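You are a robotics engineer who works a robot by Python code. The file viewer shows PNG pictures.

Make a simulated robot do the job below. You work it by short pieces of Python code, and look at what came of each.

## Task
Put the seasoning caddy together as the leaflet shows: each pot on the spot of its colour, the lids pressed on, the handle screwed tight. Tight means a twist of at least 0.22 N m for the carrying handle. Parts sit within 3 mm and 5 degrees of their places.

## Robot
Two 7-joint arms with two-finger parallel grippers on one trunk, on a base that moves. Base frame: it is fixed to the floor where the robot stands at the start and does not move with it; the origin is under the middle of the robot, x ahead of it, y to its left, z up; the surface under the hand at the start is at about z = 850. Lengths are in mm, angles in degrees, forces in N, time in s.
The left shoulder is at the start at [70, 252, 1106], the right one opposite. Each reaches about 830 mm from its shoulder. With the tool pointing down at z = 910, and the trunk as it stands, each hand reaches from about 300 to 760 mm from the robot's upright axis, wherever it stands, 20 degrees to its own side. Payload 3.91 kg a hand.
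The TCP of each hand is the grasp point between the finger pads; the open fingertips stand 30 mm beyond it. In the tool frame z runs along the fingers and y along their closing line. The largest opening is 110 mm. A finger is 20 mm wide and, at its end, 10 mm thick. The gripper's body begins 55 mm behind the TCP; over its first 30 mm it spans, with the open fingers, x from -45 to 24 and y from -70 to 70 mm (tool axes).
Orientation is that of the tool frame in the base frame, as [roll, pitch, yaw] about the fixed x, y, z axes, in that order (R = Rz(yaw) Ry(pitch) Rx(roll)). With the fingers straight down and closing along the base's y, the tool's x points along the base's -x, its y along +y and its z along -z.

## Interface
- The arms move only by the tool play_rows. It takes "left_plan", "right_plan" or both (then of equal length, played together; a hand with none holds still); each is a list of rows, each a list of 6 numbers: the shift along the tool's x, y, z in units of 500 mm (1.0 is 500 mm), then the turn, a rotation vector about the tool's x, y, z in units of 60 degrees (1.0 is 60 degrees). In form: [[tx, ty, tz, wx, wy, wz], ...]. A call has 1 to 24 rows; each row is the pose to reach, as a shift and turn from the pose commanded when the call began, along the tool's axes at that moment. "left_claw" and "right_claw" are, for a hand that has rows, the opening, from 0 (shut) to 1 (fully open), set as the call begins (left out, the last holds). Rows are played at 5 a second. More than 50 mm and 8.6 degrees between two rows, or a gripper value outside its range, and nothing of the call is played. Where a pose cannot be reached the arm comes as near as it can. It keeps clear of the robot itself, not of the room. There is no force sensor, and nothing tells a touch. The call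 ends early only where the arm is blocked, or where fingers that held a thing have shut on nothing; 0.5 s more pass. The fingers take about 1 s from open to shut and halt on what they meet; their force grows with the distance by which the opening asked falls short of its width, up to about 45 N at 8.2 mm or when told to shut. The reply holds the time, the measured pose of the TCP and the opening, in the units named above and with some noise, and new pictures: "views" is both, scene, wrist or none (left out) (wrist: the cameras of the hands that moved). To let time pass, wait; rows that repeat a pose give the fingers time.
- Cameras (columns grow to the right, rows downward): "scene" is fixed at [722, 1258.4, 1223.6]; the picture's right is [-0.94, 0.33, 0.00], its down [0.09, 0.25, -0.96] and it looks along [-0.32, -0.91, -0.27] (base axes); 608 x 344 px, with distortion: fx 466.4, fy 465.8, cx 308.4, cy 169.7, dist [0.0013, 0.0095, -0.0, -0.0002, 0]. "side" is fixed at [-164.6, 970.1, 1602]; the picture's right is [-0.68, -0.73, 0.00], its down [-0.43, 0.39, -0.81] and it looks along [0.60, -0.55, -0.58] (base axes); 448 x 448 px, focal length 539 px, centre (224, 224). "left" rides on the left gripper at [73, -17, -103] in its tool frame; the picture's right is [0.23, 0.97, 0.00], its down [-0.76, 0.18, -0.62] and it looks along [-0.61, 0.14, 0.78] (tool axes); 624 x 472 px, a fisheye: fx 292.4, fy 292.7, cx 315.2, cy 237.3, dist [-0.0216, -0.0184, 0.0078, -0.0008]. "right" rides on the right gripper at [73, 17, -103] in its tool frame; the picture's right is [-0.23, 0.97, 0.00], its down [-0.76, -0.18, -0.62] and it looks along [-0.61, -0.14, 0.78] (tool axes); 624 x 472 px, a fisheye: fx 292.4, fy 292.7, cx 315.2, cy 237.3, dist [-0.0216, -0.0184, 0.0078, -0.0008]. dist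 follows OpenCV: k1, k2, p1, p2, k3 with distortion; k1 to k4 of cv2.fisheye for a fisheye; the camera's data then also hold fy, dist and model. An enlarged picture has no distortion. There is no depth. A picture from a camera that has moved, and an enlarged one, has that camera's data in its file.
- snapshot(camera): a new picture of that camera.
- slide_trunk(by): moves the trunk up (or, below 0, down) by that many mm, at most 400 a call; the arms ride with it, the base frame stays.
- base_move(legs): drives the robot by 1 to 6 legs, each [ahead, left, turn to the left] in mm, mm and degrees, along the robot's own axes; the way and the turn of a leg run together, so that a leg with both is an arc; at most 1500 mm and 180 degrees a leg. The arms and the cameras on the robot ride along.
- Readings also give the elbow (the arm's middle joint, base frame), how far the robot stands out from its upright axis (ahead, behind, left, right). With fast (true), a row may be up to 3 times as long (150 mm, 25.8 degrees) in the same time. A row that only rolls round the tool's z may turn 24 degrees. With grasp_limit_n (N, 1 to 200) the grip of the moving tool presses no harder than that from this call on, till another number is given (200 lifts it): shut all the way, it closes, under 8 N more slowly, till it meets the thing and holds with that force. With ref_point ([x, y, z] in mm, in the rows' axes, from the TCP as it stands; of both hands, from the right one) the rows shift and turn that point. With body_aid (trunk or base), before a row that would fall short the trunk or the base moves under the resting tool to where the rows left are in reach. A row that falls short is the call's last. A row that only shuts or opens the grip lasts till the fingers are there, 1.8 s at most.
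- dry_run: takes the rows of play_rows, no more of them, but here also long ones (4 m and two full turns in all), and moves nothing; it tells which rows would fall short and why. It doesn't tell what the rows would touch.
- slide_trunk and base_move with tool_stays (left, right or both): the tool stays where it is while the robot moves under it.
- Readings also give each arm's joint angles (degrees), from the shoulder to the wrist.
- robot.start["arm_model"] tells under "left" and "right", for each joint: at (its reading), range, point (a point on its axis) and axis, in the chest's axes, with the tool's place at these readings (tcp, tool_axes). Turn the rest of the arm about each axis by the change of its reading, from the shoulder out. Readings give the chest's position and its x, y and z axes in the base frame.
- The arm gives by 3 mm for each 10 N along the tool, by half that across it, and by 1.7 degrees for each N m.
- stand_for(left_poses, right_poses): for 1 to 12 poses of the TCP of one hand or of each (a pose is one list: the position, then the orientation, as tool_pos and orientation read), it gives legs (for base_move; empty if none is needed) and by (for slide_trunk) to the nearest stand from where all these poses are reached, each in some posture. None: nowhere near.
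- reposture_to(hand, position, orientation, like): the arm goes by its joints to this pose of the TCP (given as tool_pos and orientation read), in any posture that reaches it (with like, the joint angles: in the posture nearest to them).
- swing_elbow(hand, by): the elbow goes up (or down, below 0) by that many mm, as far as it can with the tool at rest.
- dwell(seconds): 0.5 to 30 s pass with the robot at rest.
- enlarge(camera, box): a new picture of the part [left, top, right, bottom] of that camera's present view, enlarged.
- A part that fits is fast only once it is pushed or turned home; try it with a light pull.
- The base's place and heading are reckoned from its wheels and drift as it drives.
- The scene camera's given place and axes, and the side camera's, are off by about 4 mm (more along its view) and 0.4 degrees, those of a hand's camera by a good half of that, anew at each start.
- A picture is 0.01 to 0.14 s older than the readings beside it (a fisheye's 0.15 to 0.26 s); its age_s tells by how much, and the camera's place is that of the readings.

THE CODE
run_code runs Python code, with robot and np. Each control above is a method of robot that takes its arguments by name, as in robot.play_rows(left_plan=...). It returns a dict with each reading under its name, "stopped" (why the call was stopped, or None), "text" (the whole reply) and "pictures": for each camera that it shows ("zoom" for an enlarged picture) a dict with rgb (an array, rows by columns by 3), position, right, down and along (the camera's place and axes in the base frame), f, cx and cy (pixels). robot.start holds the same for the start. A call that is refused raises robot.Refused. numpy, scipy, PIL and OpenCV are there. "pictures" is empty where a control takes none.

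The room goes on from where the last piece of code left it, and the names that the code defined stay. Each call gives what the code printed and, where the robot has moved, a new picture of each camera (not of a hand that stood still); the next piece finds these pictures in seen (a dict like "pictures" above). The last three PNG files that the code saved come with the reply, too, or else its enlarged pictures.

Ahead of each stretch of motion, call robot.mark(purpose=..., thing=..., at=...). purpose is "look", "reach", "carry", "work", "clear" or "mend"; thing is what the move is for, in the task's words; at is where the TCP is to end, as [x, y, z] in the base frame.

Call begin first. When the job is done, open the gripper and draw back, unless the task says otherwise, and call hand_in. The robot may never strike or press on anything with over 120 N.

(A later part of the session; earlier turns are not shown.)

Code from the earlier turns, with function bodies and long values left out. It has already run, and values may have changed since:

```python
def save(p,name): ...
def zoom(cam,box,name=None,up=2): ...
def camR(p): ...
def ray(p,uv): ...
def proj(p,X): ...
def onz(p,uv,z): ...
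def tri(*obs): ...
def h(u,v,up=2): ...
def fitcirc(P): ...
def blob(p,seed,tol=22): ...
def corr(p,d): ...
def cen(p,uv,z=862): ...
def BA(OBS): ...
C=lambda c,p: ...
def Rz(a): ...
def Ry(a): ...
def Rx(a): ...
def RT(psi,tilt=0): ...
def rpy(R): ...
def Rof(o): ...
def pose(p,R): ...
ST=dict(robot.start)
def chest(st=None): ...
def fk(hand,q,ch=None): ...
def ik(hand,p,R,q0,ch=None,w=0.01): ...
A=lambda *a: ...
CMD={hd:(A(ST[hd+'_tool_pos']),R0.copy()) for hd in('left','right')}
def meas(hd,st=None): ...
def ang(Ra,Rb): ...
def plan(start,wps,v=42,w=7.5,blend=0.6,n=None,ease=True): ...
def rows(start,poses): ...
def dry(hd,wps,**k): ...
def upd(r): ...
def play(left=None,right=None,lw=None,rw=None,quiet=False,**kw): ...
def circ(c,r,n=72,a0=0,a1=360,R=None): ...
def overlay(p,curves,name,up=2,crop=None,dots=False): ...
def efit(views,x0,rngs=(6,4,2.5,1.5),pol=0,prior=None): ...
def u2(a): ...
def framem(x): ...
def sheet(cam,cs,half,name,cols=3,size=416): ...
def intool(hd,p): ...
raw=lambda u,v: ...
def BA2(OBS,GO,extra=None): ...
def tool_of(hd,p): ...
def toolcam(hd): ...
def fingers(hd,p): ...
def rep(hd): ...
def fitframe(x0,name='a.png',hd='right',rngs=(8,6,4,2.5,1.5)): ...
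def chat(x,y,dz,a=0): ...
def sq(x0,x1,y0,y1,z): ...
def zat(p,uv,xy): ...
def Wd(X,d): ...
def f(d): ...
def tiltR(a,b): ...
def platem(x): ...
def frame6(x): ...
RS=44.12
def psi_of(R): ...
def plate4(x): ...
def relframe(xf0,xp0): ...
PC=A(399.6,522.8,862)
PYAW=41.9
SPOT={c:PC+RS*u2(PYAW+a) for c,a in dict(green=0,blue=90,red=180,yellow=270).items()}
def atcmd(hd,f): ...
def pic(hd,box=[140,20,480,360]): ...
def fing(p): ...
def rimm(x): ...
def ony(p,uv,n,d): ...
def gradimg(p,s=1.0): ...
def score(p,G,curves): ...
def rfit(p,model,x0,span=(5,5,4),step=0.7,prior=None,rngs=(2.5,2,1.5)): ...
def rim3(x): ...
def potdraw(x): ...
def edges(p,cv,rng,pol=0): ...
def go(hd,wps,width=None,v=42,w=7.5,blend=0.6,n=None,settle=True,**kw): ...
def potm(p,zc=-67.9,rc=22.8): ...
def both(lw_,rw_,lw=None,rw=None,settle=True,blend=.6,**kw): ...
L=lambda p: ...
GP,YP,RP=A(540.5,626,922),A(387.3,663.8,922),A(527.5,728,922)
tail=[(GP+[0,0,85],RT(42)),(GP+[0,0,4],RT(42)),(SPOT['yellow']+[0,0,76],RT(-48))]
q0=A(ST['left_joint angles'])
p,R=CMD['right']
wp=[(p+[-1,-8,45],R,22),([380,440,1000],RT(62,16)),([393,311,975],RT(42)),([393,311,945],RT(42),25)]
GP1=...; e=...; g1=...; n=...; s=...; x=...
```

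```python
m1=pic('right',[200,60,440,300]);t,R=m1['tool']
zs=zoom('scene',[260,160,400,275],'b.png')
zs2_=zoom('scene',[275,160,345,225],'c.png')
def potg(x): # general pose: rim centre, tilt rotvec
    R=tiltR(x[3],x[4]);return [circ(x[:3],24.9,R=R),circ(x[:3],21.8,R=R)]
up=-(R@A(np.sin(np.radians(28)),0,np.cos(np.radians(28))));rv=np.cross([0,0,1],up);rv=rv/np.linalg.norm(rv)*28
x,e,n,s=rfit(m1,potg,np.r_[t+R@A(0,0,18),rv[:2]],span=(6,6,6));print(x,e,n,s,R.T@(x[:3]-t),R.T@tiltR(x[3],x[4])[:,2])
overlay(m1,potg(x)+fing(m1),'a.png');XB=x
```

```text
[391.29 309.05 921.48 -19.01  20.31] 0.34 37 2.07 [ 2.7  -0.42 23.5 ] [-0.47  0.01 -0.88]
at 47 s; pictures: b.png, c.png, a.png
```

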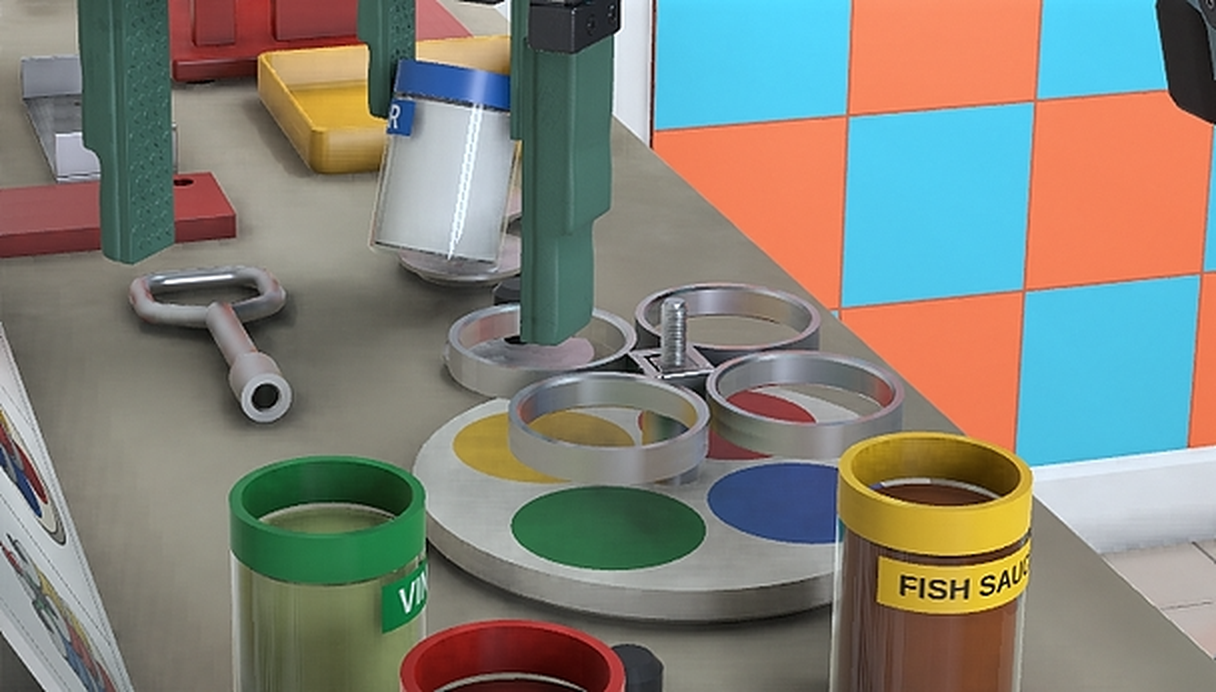

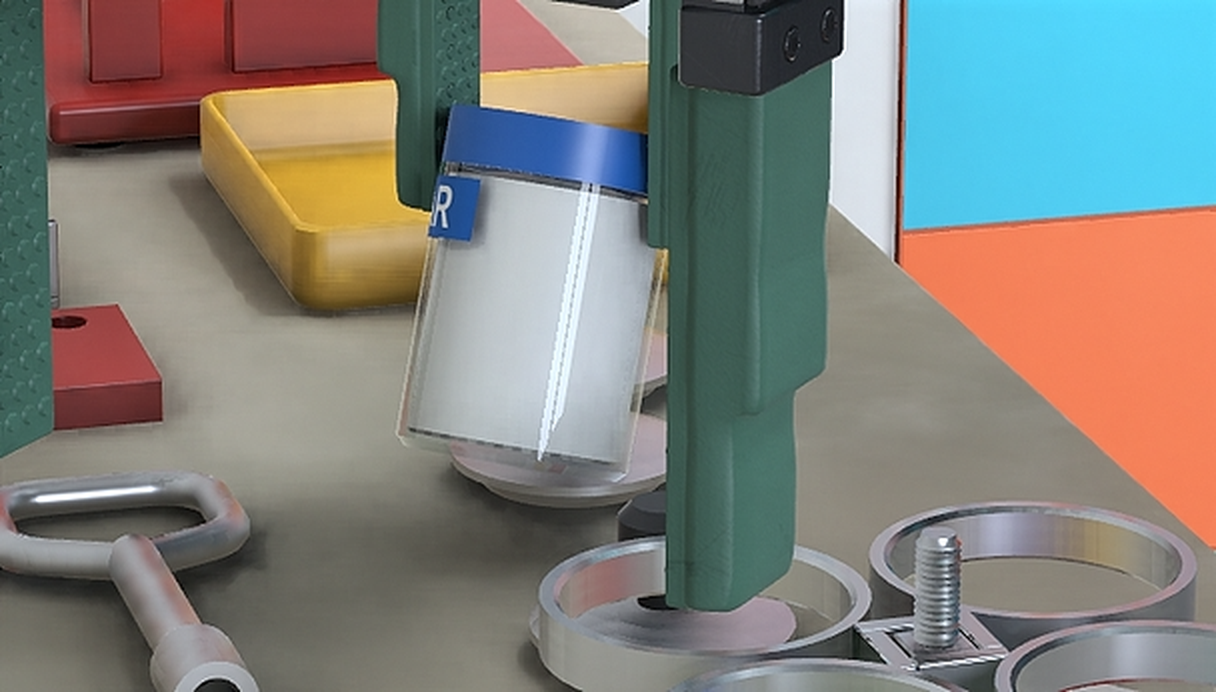

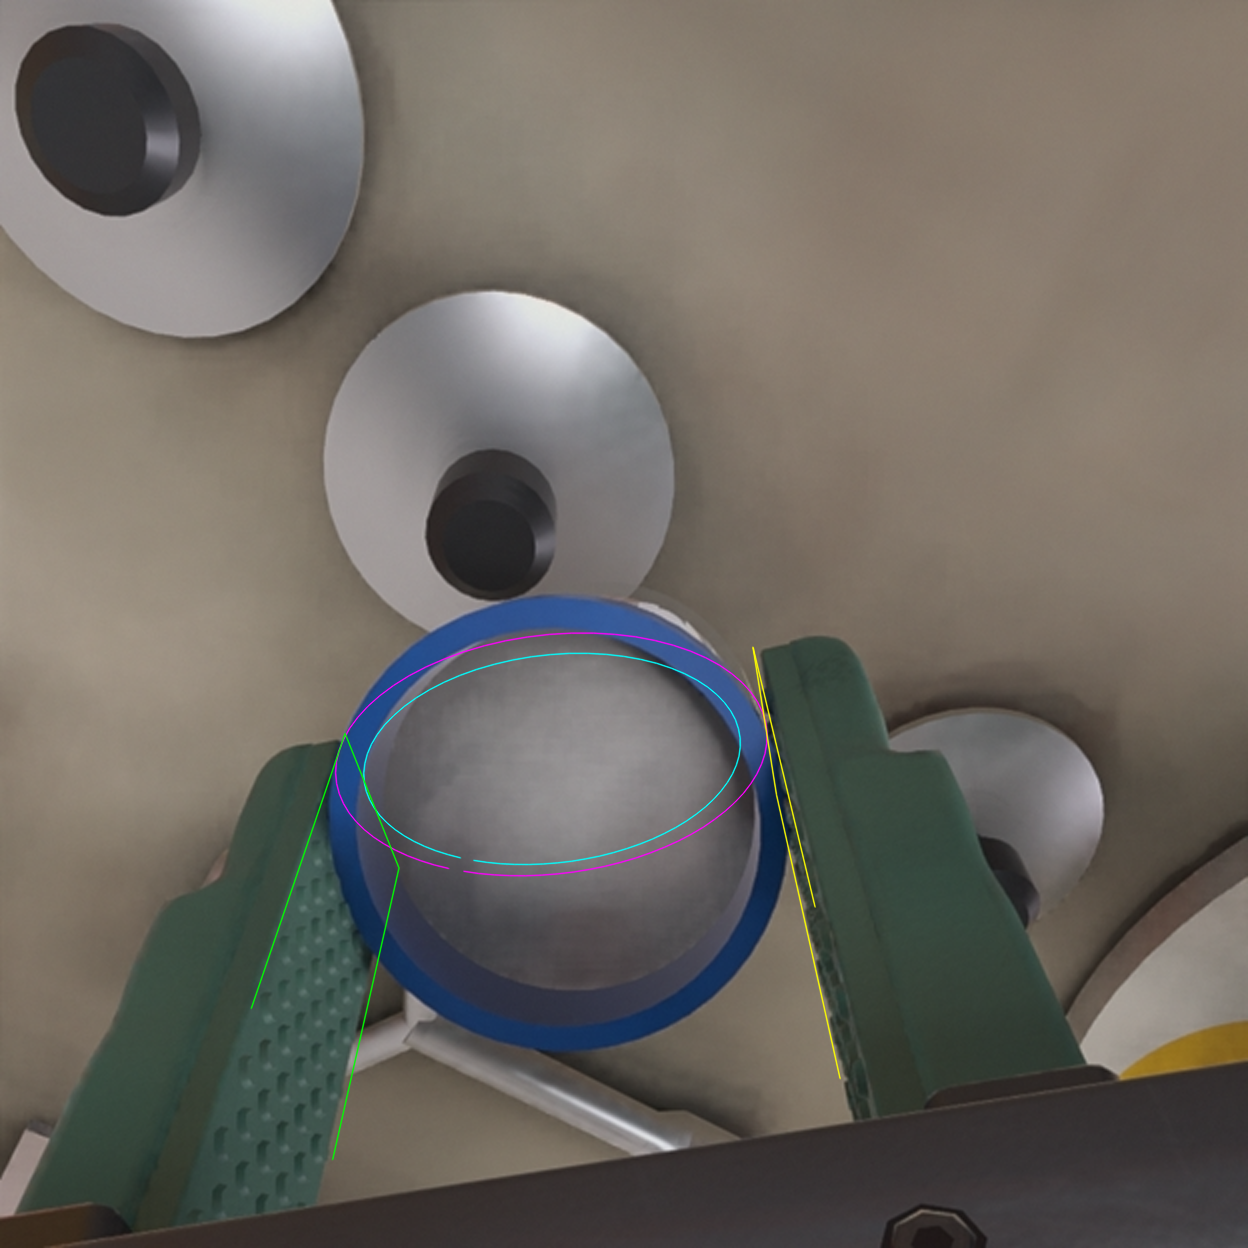

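```python
up=-(R@A(-np.sin(np.radians(25)),0,np.cos(np.radians(25))));rv=np.cross([0,0,1],up);rv=rv/np.linalg.norm(rv)*25
v=ray(m1,h(558,822))[0];X=m1['position']+v*138
x,e,n,s=rfit(m1,potg,np.r_[X,rv[:2]],span=(3,3,10),rngs=(4,3,2,1.5));print(x,e,n,s,R.T@(x[:3]-t),R.T@tiltR(x[3],x[4])[:,2])
XB=x
def potfull(x):
    Rr=tiltR(x[3],x[4]);return potg(x)+[circ(x[:3]+Rr@[0,0,-12],24.9,R=Rr),circ(x[:3]+Rr@[0,0,-67.9],22.8,R=Rr),circ(x[:3]+Rr@[0,0,-72],24.9,R=Rr)]
overlay(C('scene',zs2_),potfull(x),'b.png')
ss=C('scene',zs)
print('plate',efit([(ss,plate4)],[398.5,521.9,863.1,42.2,0.1,0.1],rngs=(6,4,3,2,1.5)))
print('frame',efit([(ss,frame6)],[398.5,521.9,900.4,42.2,0.1,0.1],rngs=(3,2,1.5)))
def lidm(x): return [circ(x[:3]+[0,0,-25],x[3],n=90),circ(x[:3]+[0,0,-3],x[4],n=40)]
for nm,uv in dict(B=(488,547),C=(85,120)).items():
    X=onz(m1,h(*uv),882);xl,e,n,s=rfit(m1,lidm,np.r_[X,26.5,9],span=(2,2,0),prior=lambda x:A([(x[2]-882)*10]),rngs=(4,3,2,1.5));print(nm,X,xl,e,n,s)
    if nm=='B':LB=xl
overlay(m1,potg(x)+fing(m1)+lidm(LB),'a.png')
bot=potfull(x)[-1];print('lowest',bot[bot[:,2].argmin()])
```

```text
[391.09 309.43 935.05  14.33 -15.14] 0.27 136 4.05 [2.53 0.06 9.93] [ 0.35 -0.   -0.94]
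plate (array([398.32, 521.16, 862.85,  42.25,   0.04,   0.14]), 0.11, 384)
frame (array([398.73, 520.09, 900.09,  42.56,   0.91,  -0.14]), 0.34, 303)
B [385.34 294.83 882.  ] [385.13 294.87 882.    26.48   8.94] 0.1 110 4.09
C [363.78 234.8  882.  ] [364.17 235.36 882.    26.51   8.95] 0.15 85 3.22
lowest [393.28 310.56 858.91]
at 47 s; pictures: b.png, a.png
```

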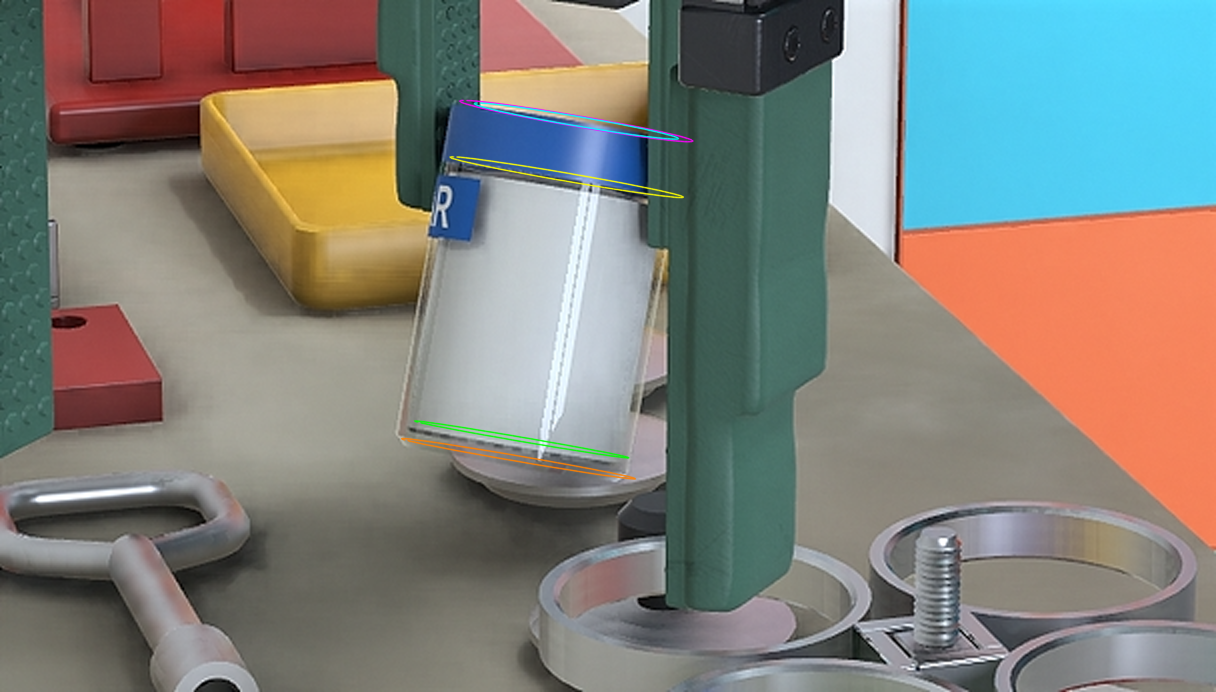

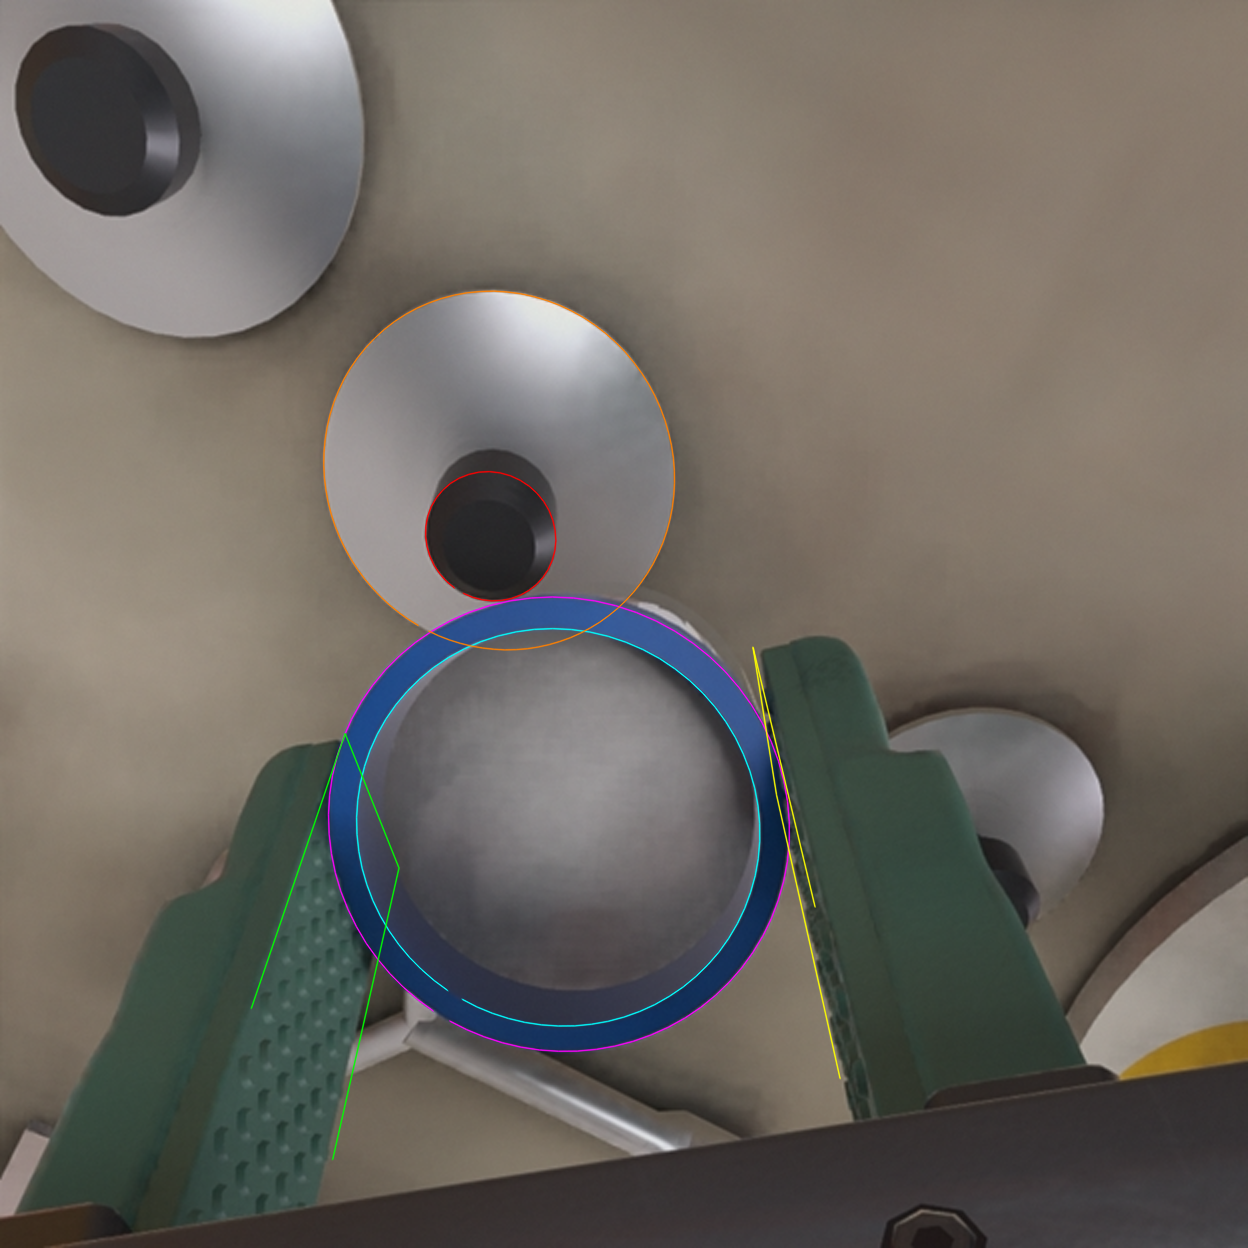

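```python
relb=R.T@(XB[:3]-t);upb=R.T@tiltR(XB[3],XB[4])[:,2];tl=-np.degrees(np.arctan2(upb[0],-upb[2]));print(relb,tl)
Rp=RT(125,tl);print(Rp@upb)
tgt=A(370.6,555.6,934)-Rp@relb
robot.mark(purpose="mend",thing="blue pot",at=L(tgt))
p,R=CMD['right']
wp=[(p+[3,3,25],RT(42,-3),14),([392,350,1005],RT(55,tl),30),(tgt+[3,-30,70],Rp,36),(tgt+[0,0,64],Rp,20),(tgt+[0,0,48],Rp,12)]
if 'every row' in dry('right',wp)['text']:
    play(right=[CMD['right']],rw=0,grasp_limit_n=25)
    go('right',wp,blend=.7)
    b4=pic('right',[130,10,490,370]);t,R=b4['tool']
    xp,e,n,s=rfit(b4,potg,np.r_[t+R@relb,0,0],span=(2,2,2));print('pot',xp,e,n,s,R.T@(xp[:3]-t))
    xf,e,n=efit([(b4,frame6)],np.r_[PC+[0,0,37.3],PYAW,0,0],rngs=(5,4,3,2,1.5));print('frame',xf,e,n,'blue ring',xf[:3]+RS*u2(xf[3]+90))
    overlay(b4,potfull(xp)+frame6(xf),'a.png')
    zs=zoom('scene',[300,160,420,250],'b.png')
```

```text
[2.53 0.06 9.93] -20.523364153078088
[0. 0. 1.]
19 every row is in reach
right read [393.7 310.8 944. ] err [ 0.7 -0.2 -1. ] [ 0.42 -0.02  0.  ] | cam err [ 1.17  0.11 -0.53] [ 0.4  -0.11 -0.08]
   w 49.2 q [ 90.  44. -93. 126.  74. -85.  40.] elbow [ 322.   11. 1165.] t 47.2
right read [366.6 560.3 991. ] err [-0.7  -0.13  0.58] [ 0.18  0.13 -0.  ] | cam err [-0.43 -0.48  0.18] [ 0.27  0.   -0.04]
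   w 49.2 q [ 107.  -12. -103.   97.   86.  -96.  -16.] elbow [ 390.  321. 1245.] t 51.5
pot [370.71 555.67 981.93  -0.4   -0.1 ] 0.16 138 4.03 [ 2.55 -0.06  9.99]
frame [401.66 523.14 895.32  42.07  -1.88   4.13] 0.28 234 blue ring [372.1  555.9  895.32]
at 52 s; pictures: scene, right, side, a.png, b.png
```

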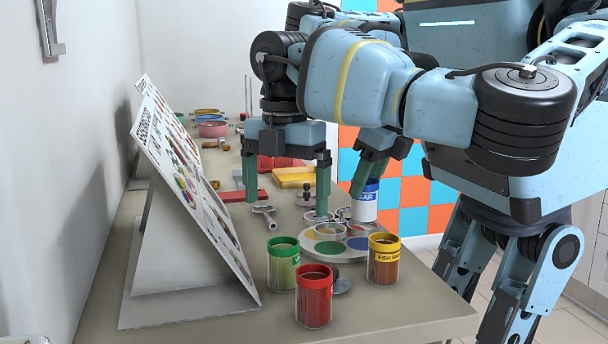

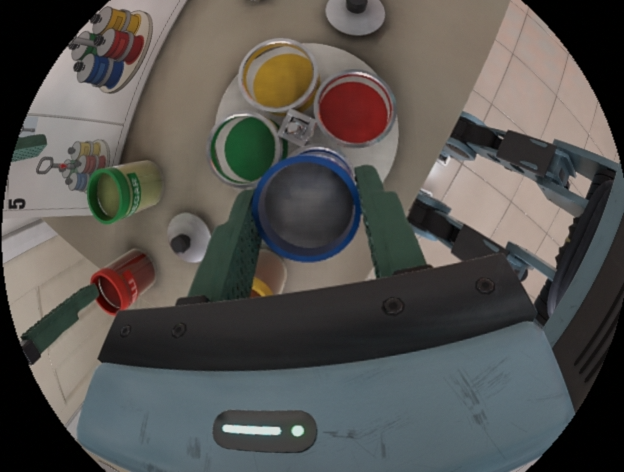

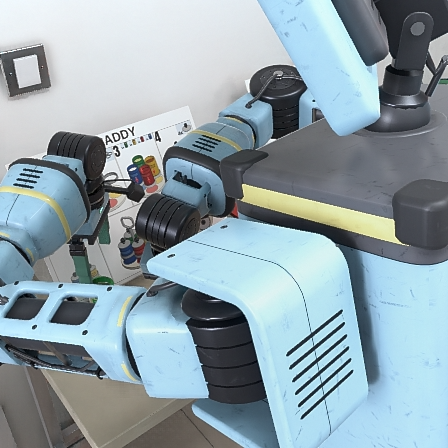

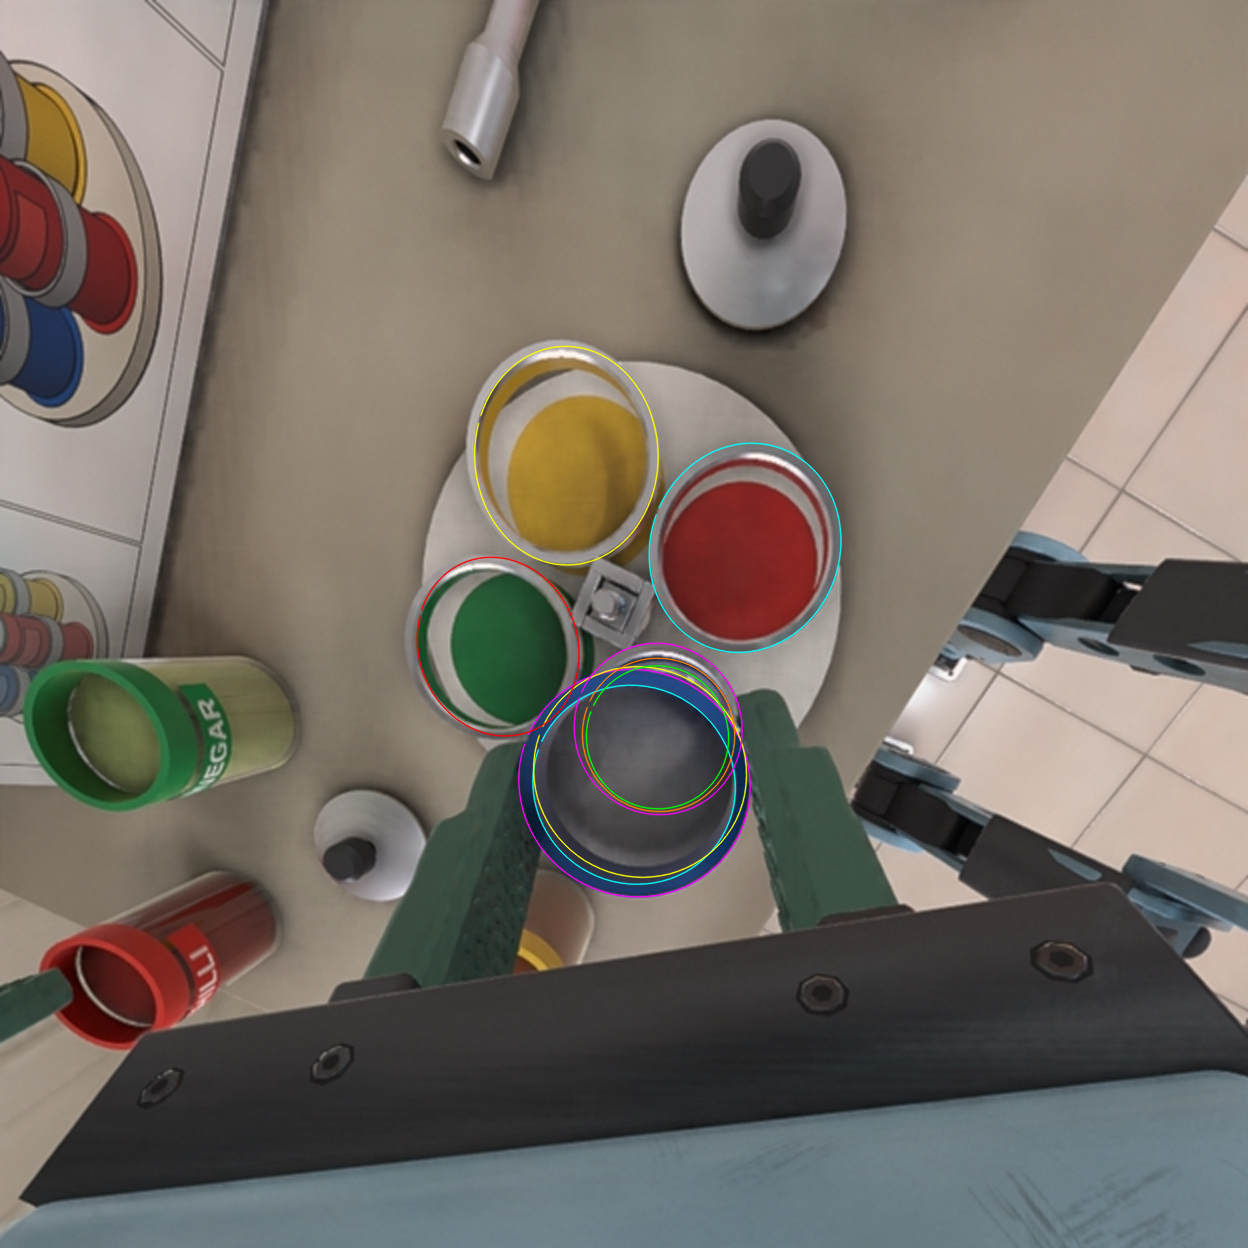

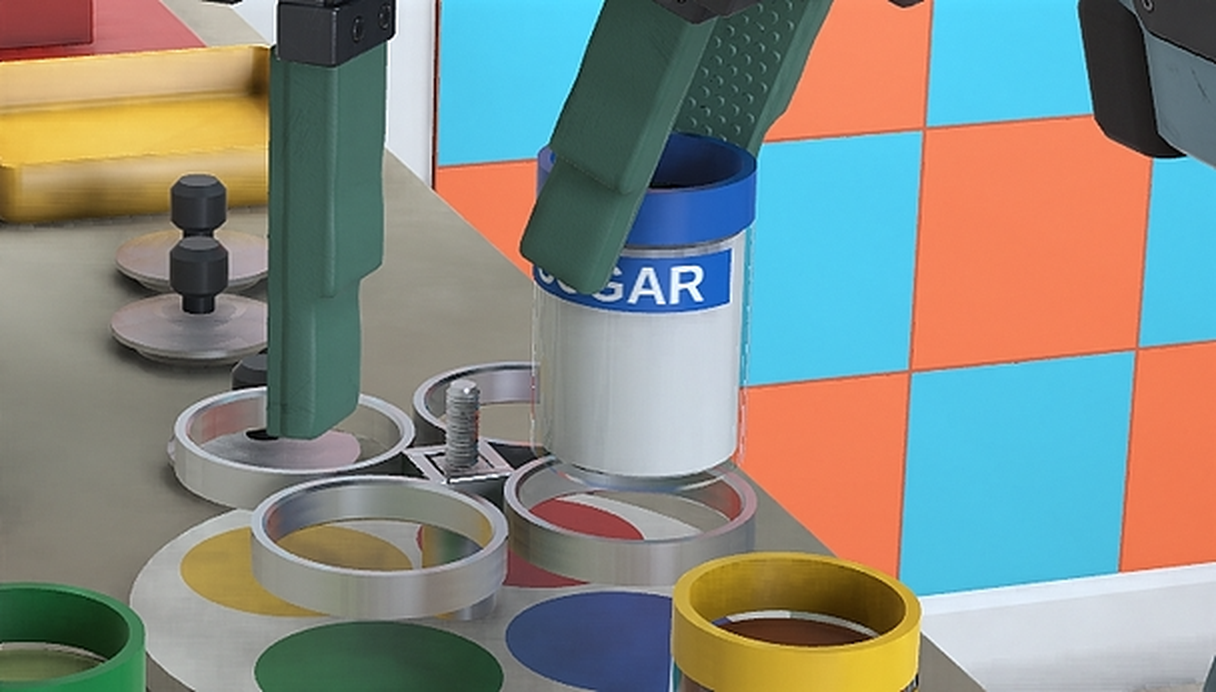

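```python
lev=lambda x:x[4:6]*4
def ffit(p,x0=None):
    x0=np.r_[PC+[0,0,37.3],PYAW,0,0] if x0 is None else x0
    return rfit(p,frame6,x0,span=(3.5,3.5,2),prior=lev)
xf,e,n,s=ffit(b4);ring=xf[:3]+RS*u2(xf[3]+90);print('frame',xf,e,n,s,'blue ring',ring)
pb=xp[:3]+tiltR(xp[3],xp[4])@[0,0,-55];d=(ring-pb)*[1,1,0];dz=xp[2]-xf[2]-34.8;print(d,dz)
overlay(b4,potfull(xp)+frame6(xf),'a.png')
if e<0.25 and np.linalg.norm(d)<3.5 and np.abs(xf[4:6]).max()<0.8:
    p,R=CMD['right']
    go('right',[(p+d+[0,0,-5],R,5),(p+d+[0,0,-18],R,8),(p+d+[0,0,-dz+6],R,15),(p+d+[0,0,-dz-.5],R,6)],blend=.4)
    b5=pic('right',[130,10,490,370]);t,R=b5['tool']
    xf,e,n,s=ffit(b5,xf);print('frame',xf,e,n,'blue ring',xf[:3]+RS*u2(xf[3]+90))
    xp,e,n,s=rfit(b5,potg,np.r_[t+R@relb,0,0],span=(2,2,2));print('pot',xp,e,n,'above frame',xp[2]-xf[2])
    overlay(b5,potg(xp)+frame6(xf),'a.png');zs=zoom('scene',[280,170,420,275],'b.png')
```

```text
frame [401.37 523.18 898.97  42.23   0.05  -0.03] 0.1 274 3.37 blue ring [371.71 555.85 898.97]
[ 0.9   0.56 -0.  ] 48.16136803364323
right read [369.3 561.2 943.8] err [1.1  0.21 2.04] [-0.09 -0.18 -0.16] | cam err [ 0.34 -1.59  1.54] [-0.04 -0.21 -0.1 ]
   w 49.2 q [ 102.  -13. -108.   94.   81.  -93.  -16.] elbow [ 390.  327. 1213.] t 53.4
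frame [399.78 523.47 895.7   41.14  -2.74  -0.02] 0.3 266 blue ring [370.76 556.7  895.7 ]
pot [371.64 556.22 933.22  -0.71  -0.34] 0.17 136 above frame 37.52185511082587
at 53 s; pictures: scene, right, side, a.png, b.png
```

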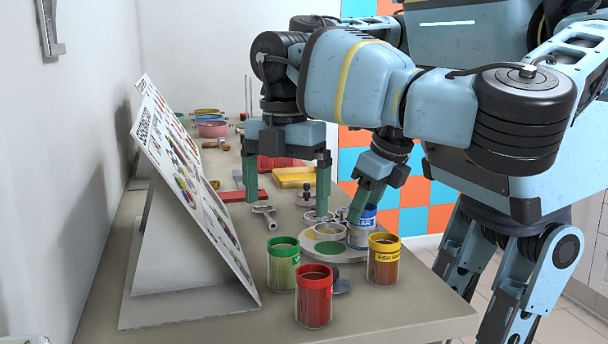

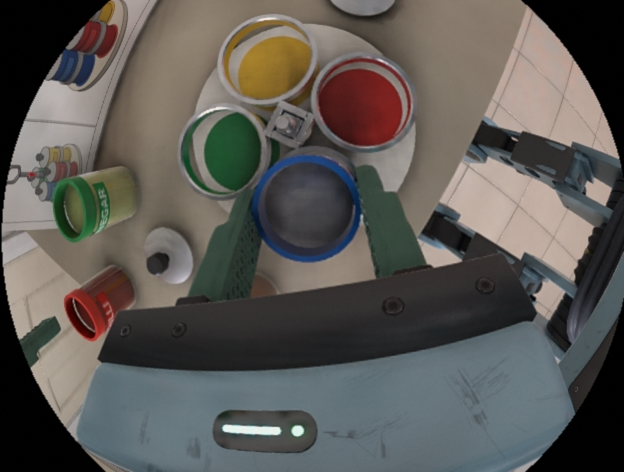

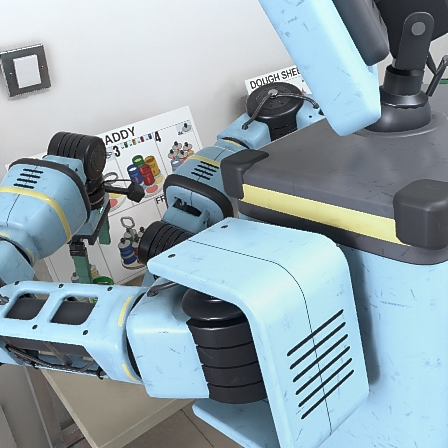

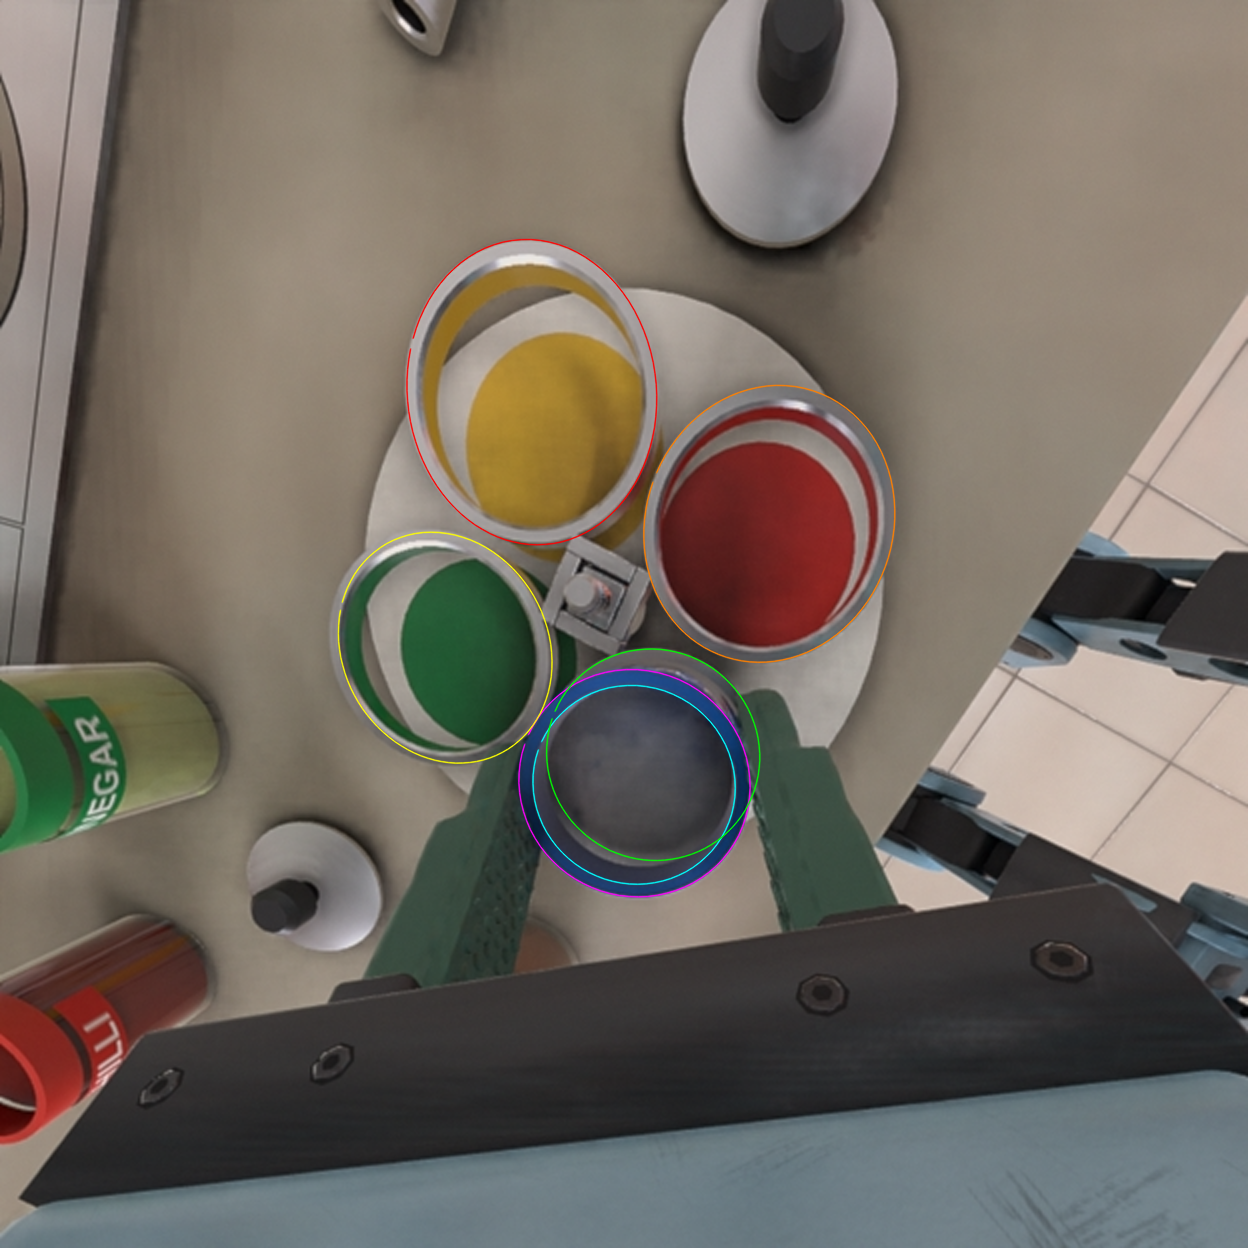

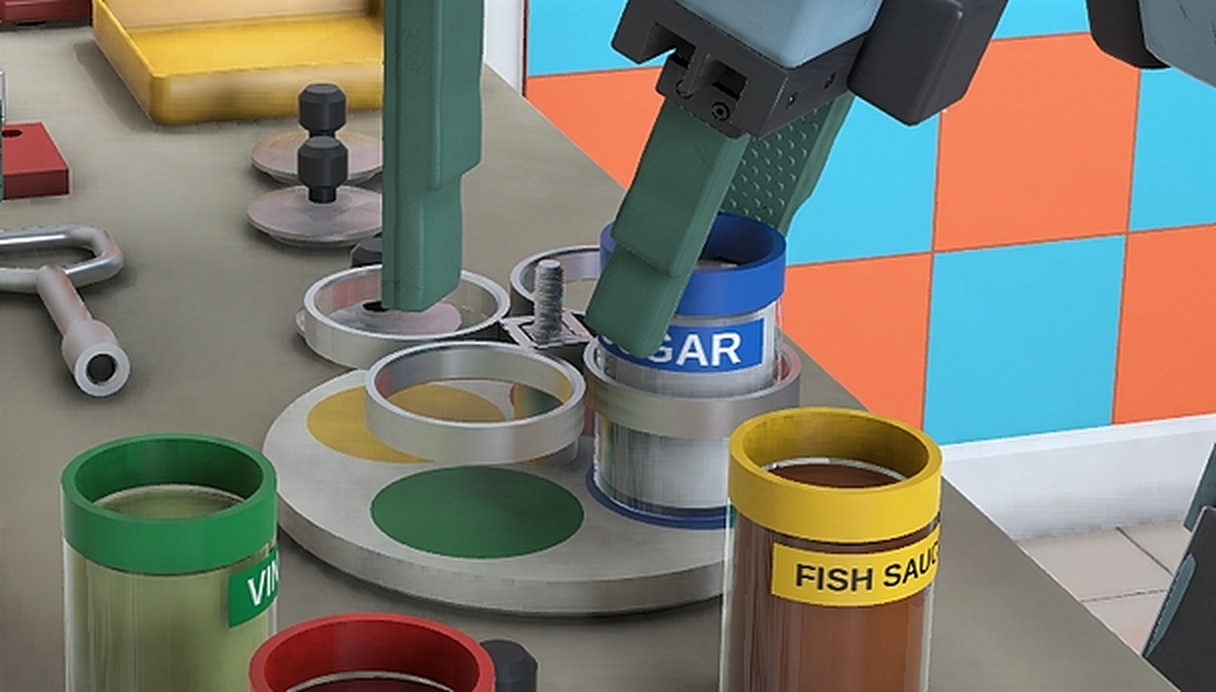

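```python
def frame4(x): return frame6(np.r_[x[:4],0,0])
def ffit(p,x0=None):
    x0=np.r_[PC+[0,0,37.3],PYAW] if x0 is None else x0[:4]
    out=[rfit(p,frame4,x0+[0,0,0,dy],span=(3,3,2),step=0.6) for dy in(0,)]
    return max(out,key=lambda o:o[3])
print(ffit(b5,A(401.3,523.2,898.3,42.2)))
print('plate',efit([(b5,lambda x:plate4(np.r_[x,0,0]))],[400.5,523.2,861,42],rngs=(4,3,2,1.5)))
p,R=CMD['right']
robot.mark(purpose="clear",thing="blue pot",at=[385,295,945])
play(right=[CMD['right']],rw=66,grasp_limit_n=200)
go('right',[(p+[-4,6,45],R,22),([378,440,1010],RT(92,-10)),([385,295,980],RT(50)),([385,295,945],RT(42),25)],settle=False)
robot.mark(purpose="reach",thing="green pot",at=L(GP1+[0,0,4]))
wp=[(GP1+[0,0,50],RT(42),26),(GP1+[0,0,4.5],RT(42),20)]
if 'every row' in dry('left',wp)['text']:
    go('left',wp,width=72)
    g2=pic('left');t,R=g2['tool'];x,e,n,s=rfit(g2,rim3,GP1);print(x,e,n,s,R.T@(x-t));overlay(g2,potm(g2)(np.r_[x,0,0])+fing(g2),'a.png')
```

```text
(array([399.84, 523.34, 897.9 ,  40.97]), 0.1, 296, np.float64(3.61))
plate (array([399.53, 523.75, 860.61,  41.88]), 0.11, 344)
right read [368.8 561.1 940.2] err [ 0.6   0.11 -1.56] [-0.12 -0.31 -0.13] | cam err [ 1.77 -0.7  -1.07] [-0.04 -0.29 -0.18]
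   w 65.9 q [ 102.  -13. -108.   94.   81.  -92.  -16.] elbow [ 391.  327. 1211.] t 54.1
right read [385.9 296.2 943.8] err [ 0.9  1.2 -1.2] [ 0.14 -0.01  0.  ] | cam err [ 0.76  1.39 -1.68] [ 0.19 -0.   -0.03]
   w 65.9 q [  98.   47. -103.  128.   76.  -79.   41.] elbow [ 322.    1. 1196.] t 57.5
5 every row is in reach
left read [542.8 623.8 927.2] err [-0.34 -2.49  0.43] [ 0.13 -0.15  0.1 ] | cam err [-1.18 -0.68  0.92] [ 0.21 -0.22  0.04]
   w 71.8 q [ 78.  30. -72.  91.  67. -94.  99.] elbow [ 351.  866. 1106.] t 59.0
[541.23 627.95 920.8 ] 0.15 140 3.44 [0.33 2.51 5.97]
at 59 s; pictures: scene, right, left, side, a.png
```

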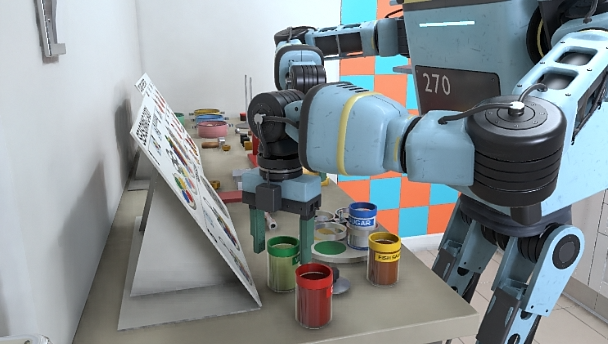

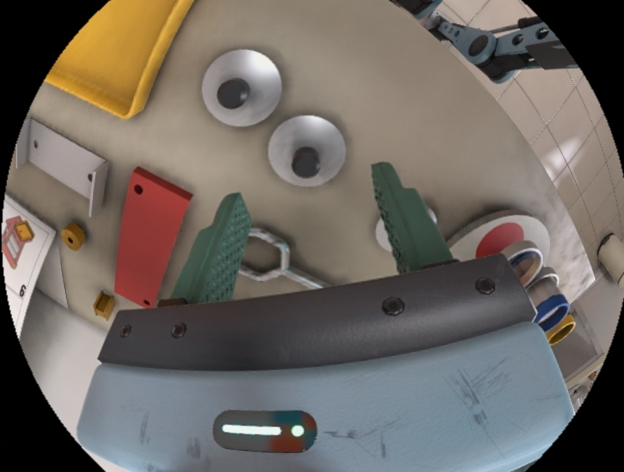

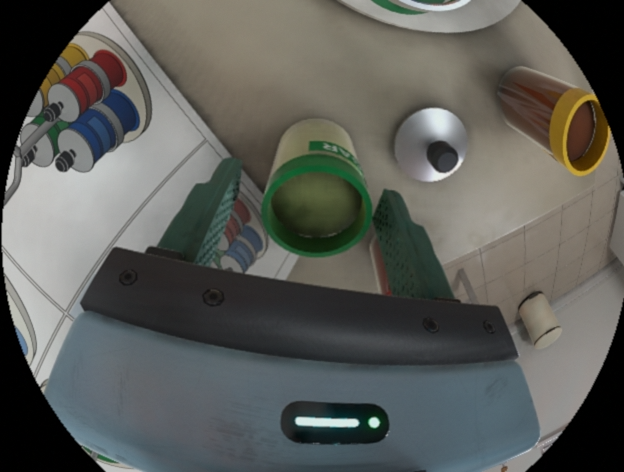

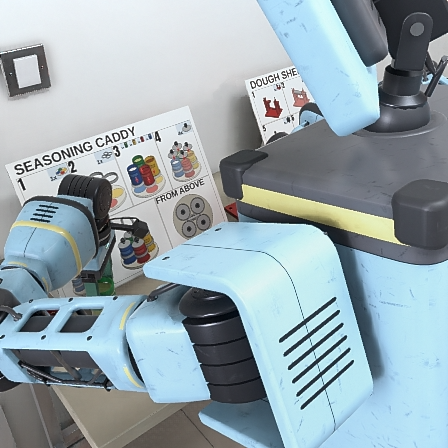

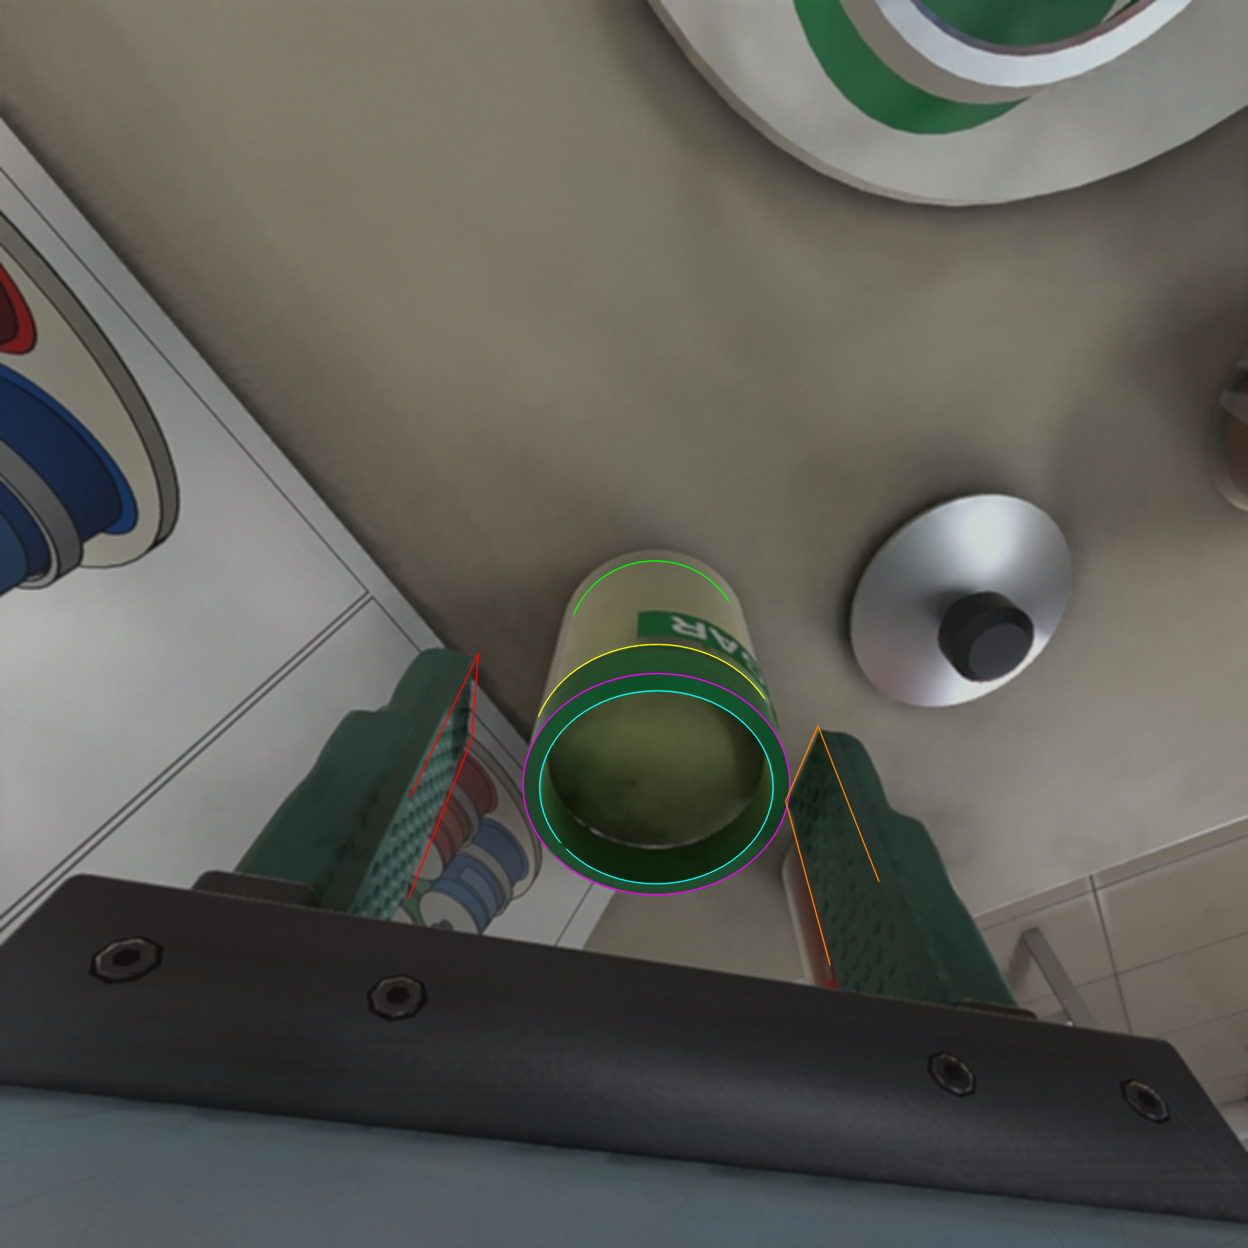

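```python
def grip(hd,p,R,N,wmax):
    play(**{hd:[(p,R)]*2,hd[0]+'w':0},grasp_limit_n=N,quiet=True)
    if ST[hd+'_width']>wmax: play(**{hd:[(p,R)],hd[0]+'w':0},grasp_limit_n=N,quiet=True)
    rep(hd)
def plate_l(x): return plate4(np.r_[x[:4],0,0])
ANG=dict(green=0,blue=90,red=180,yellow=270)
def potlook(col,hd='left',name='a.png'):
    b=pic(hd,[130,10,490,370]);t,R=b['tool']
    xp,e1,n,s=rfit(b,potm(b),np.r_[t+R@relp,0,0],span=(2,2,2));print('pot',xp,e1,n,s,R.T@(xp[:3]-t))
    xl,e3,n,s=rfit(b,plate_l,np.r_[PC,PYAW],span=(4,4,2));print('plate',xl,e3,n,s)
    xf,e2,n,s=ffit(b,xl+[0,0,37.3,-.4]);print('frame',xf,e2,n,s,'rel',xf-xl)
    ring=xf[:3]+RS*u2(xf[3]+ANG[col]);spot=xl[:3]+RS*u2(xl[3]+ANG[col]);pb=xp[:3]+tiltR(xp[3],xp[4])@[0,0,-50]
    print('ring-pot',(ring-pb)[:2],'spot-pot',(spot-pb)[:2],'height above plate',xp[2]-72-xl[2])
    overlay(b,potm(b)(xp)+frame4(xf)+plate_l(xl),name);return xp,xf,xl,ring-pb,spot-pb,max(e1,e2,e3)
grip('left',A(x[0],x[1],x[2]+5),RT(42),25,50)
relp=A(0,0,5)
tgt=SPOT['green']+[0,0,77]
robot.mark(purpose="carry",thing="green pot",at=L(tgt))
p,R=CMD['left']
wp=[(p+[-3,-2,50],R,22),(p+[-30,-20,78],R,28),(tgt+[0,0,66],R,30),(tgt+[0,0,47],R,14)]
if 47<ST['left_width']<50.2 and 'every row' in dry('left',wp)['text']:
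    go('left',wp,blend=.7)
    xp,xf,xl,dr_,ds_,e=potlook('green')
    zs=zoom('scene',[270,160,410,275],'b.png')
```

```text
left read [541.  628.  925.7] err [-0.23  0.05 -0.1 ] [ 0.13 -0.15  0.1 ] | cam err [-0.72 -1.3   0.63] [ 0.13 -0.25  0.15]
   w 48.9 q [ 78.  30. -72.  92.  67. -94.  99.] elbow [ 351.  870. 1104.] t 60.6
10 every row is in reach
left read [432.1 552.4 985.3] err [-0.34  0.14 -0.7 ] [ 0.13 -0.15  0.1 ] | cam err [0.   0.85 0.26] [ 0.19 -0.21  0.23]
   w 48.9 q [ 86.  27. -79. 114.  76. -98. 126.] elbow [ 369.  854. 1140.] t 63.1
pot [433.23 552.65 981.6    0.14   0.21] 0.14 181 3.39 [-0.83 -0.25  4.4 ]
plate [399.94 521.98 862.14  41.99] 0.12 303 3.48
frame [400.31 521.6  899.51  41.04] 0.13 253 3.08 rel [ 0.36 -0.38 37.37 -0.95]
ring-pot [ 0.53 -2.21] spot-pot [-0.31 -1.28] height above plate 47.45928966319616
at 63 s; pictures: scene, left, side, a.png, b.png
```

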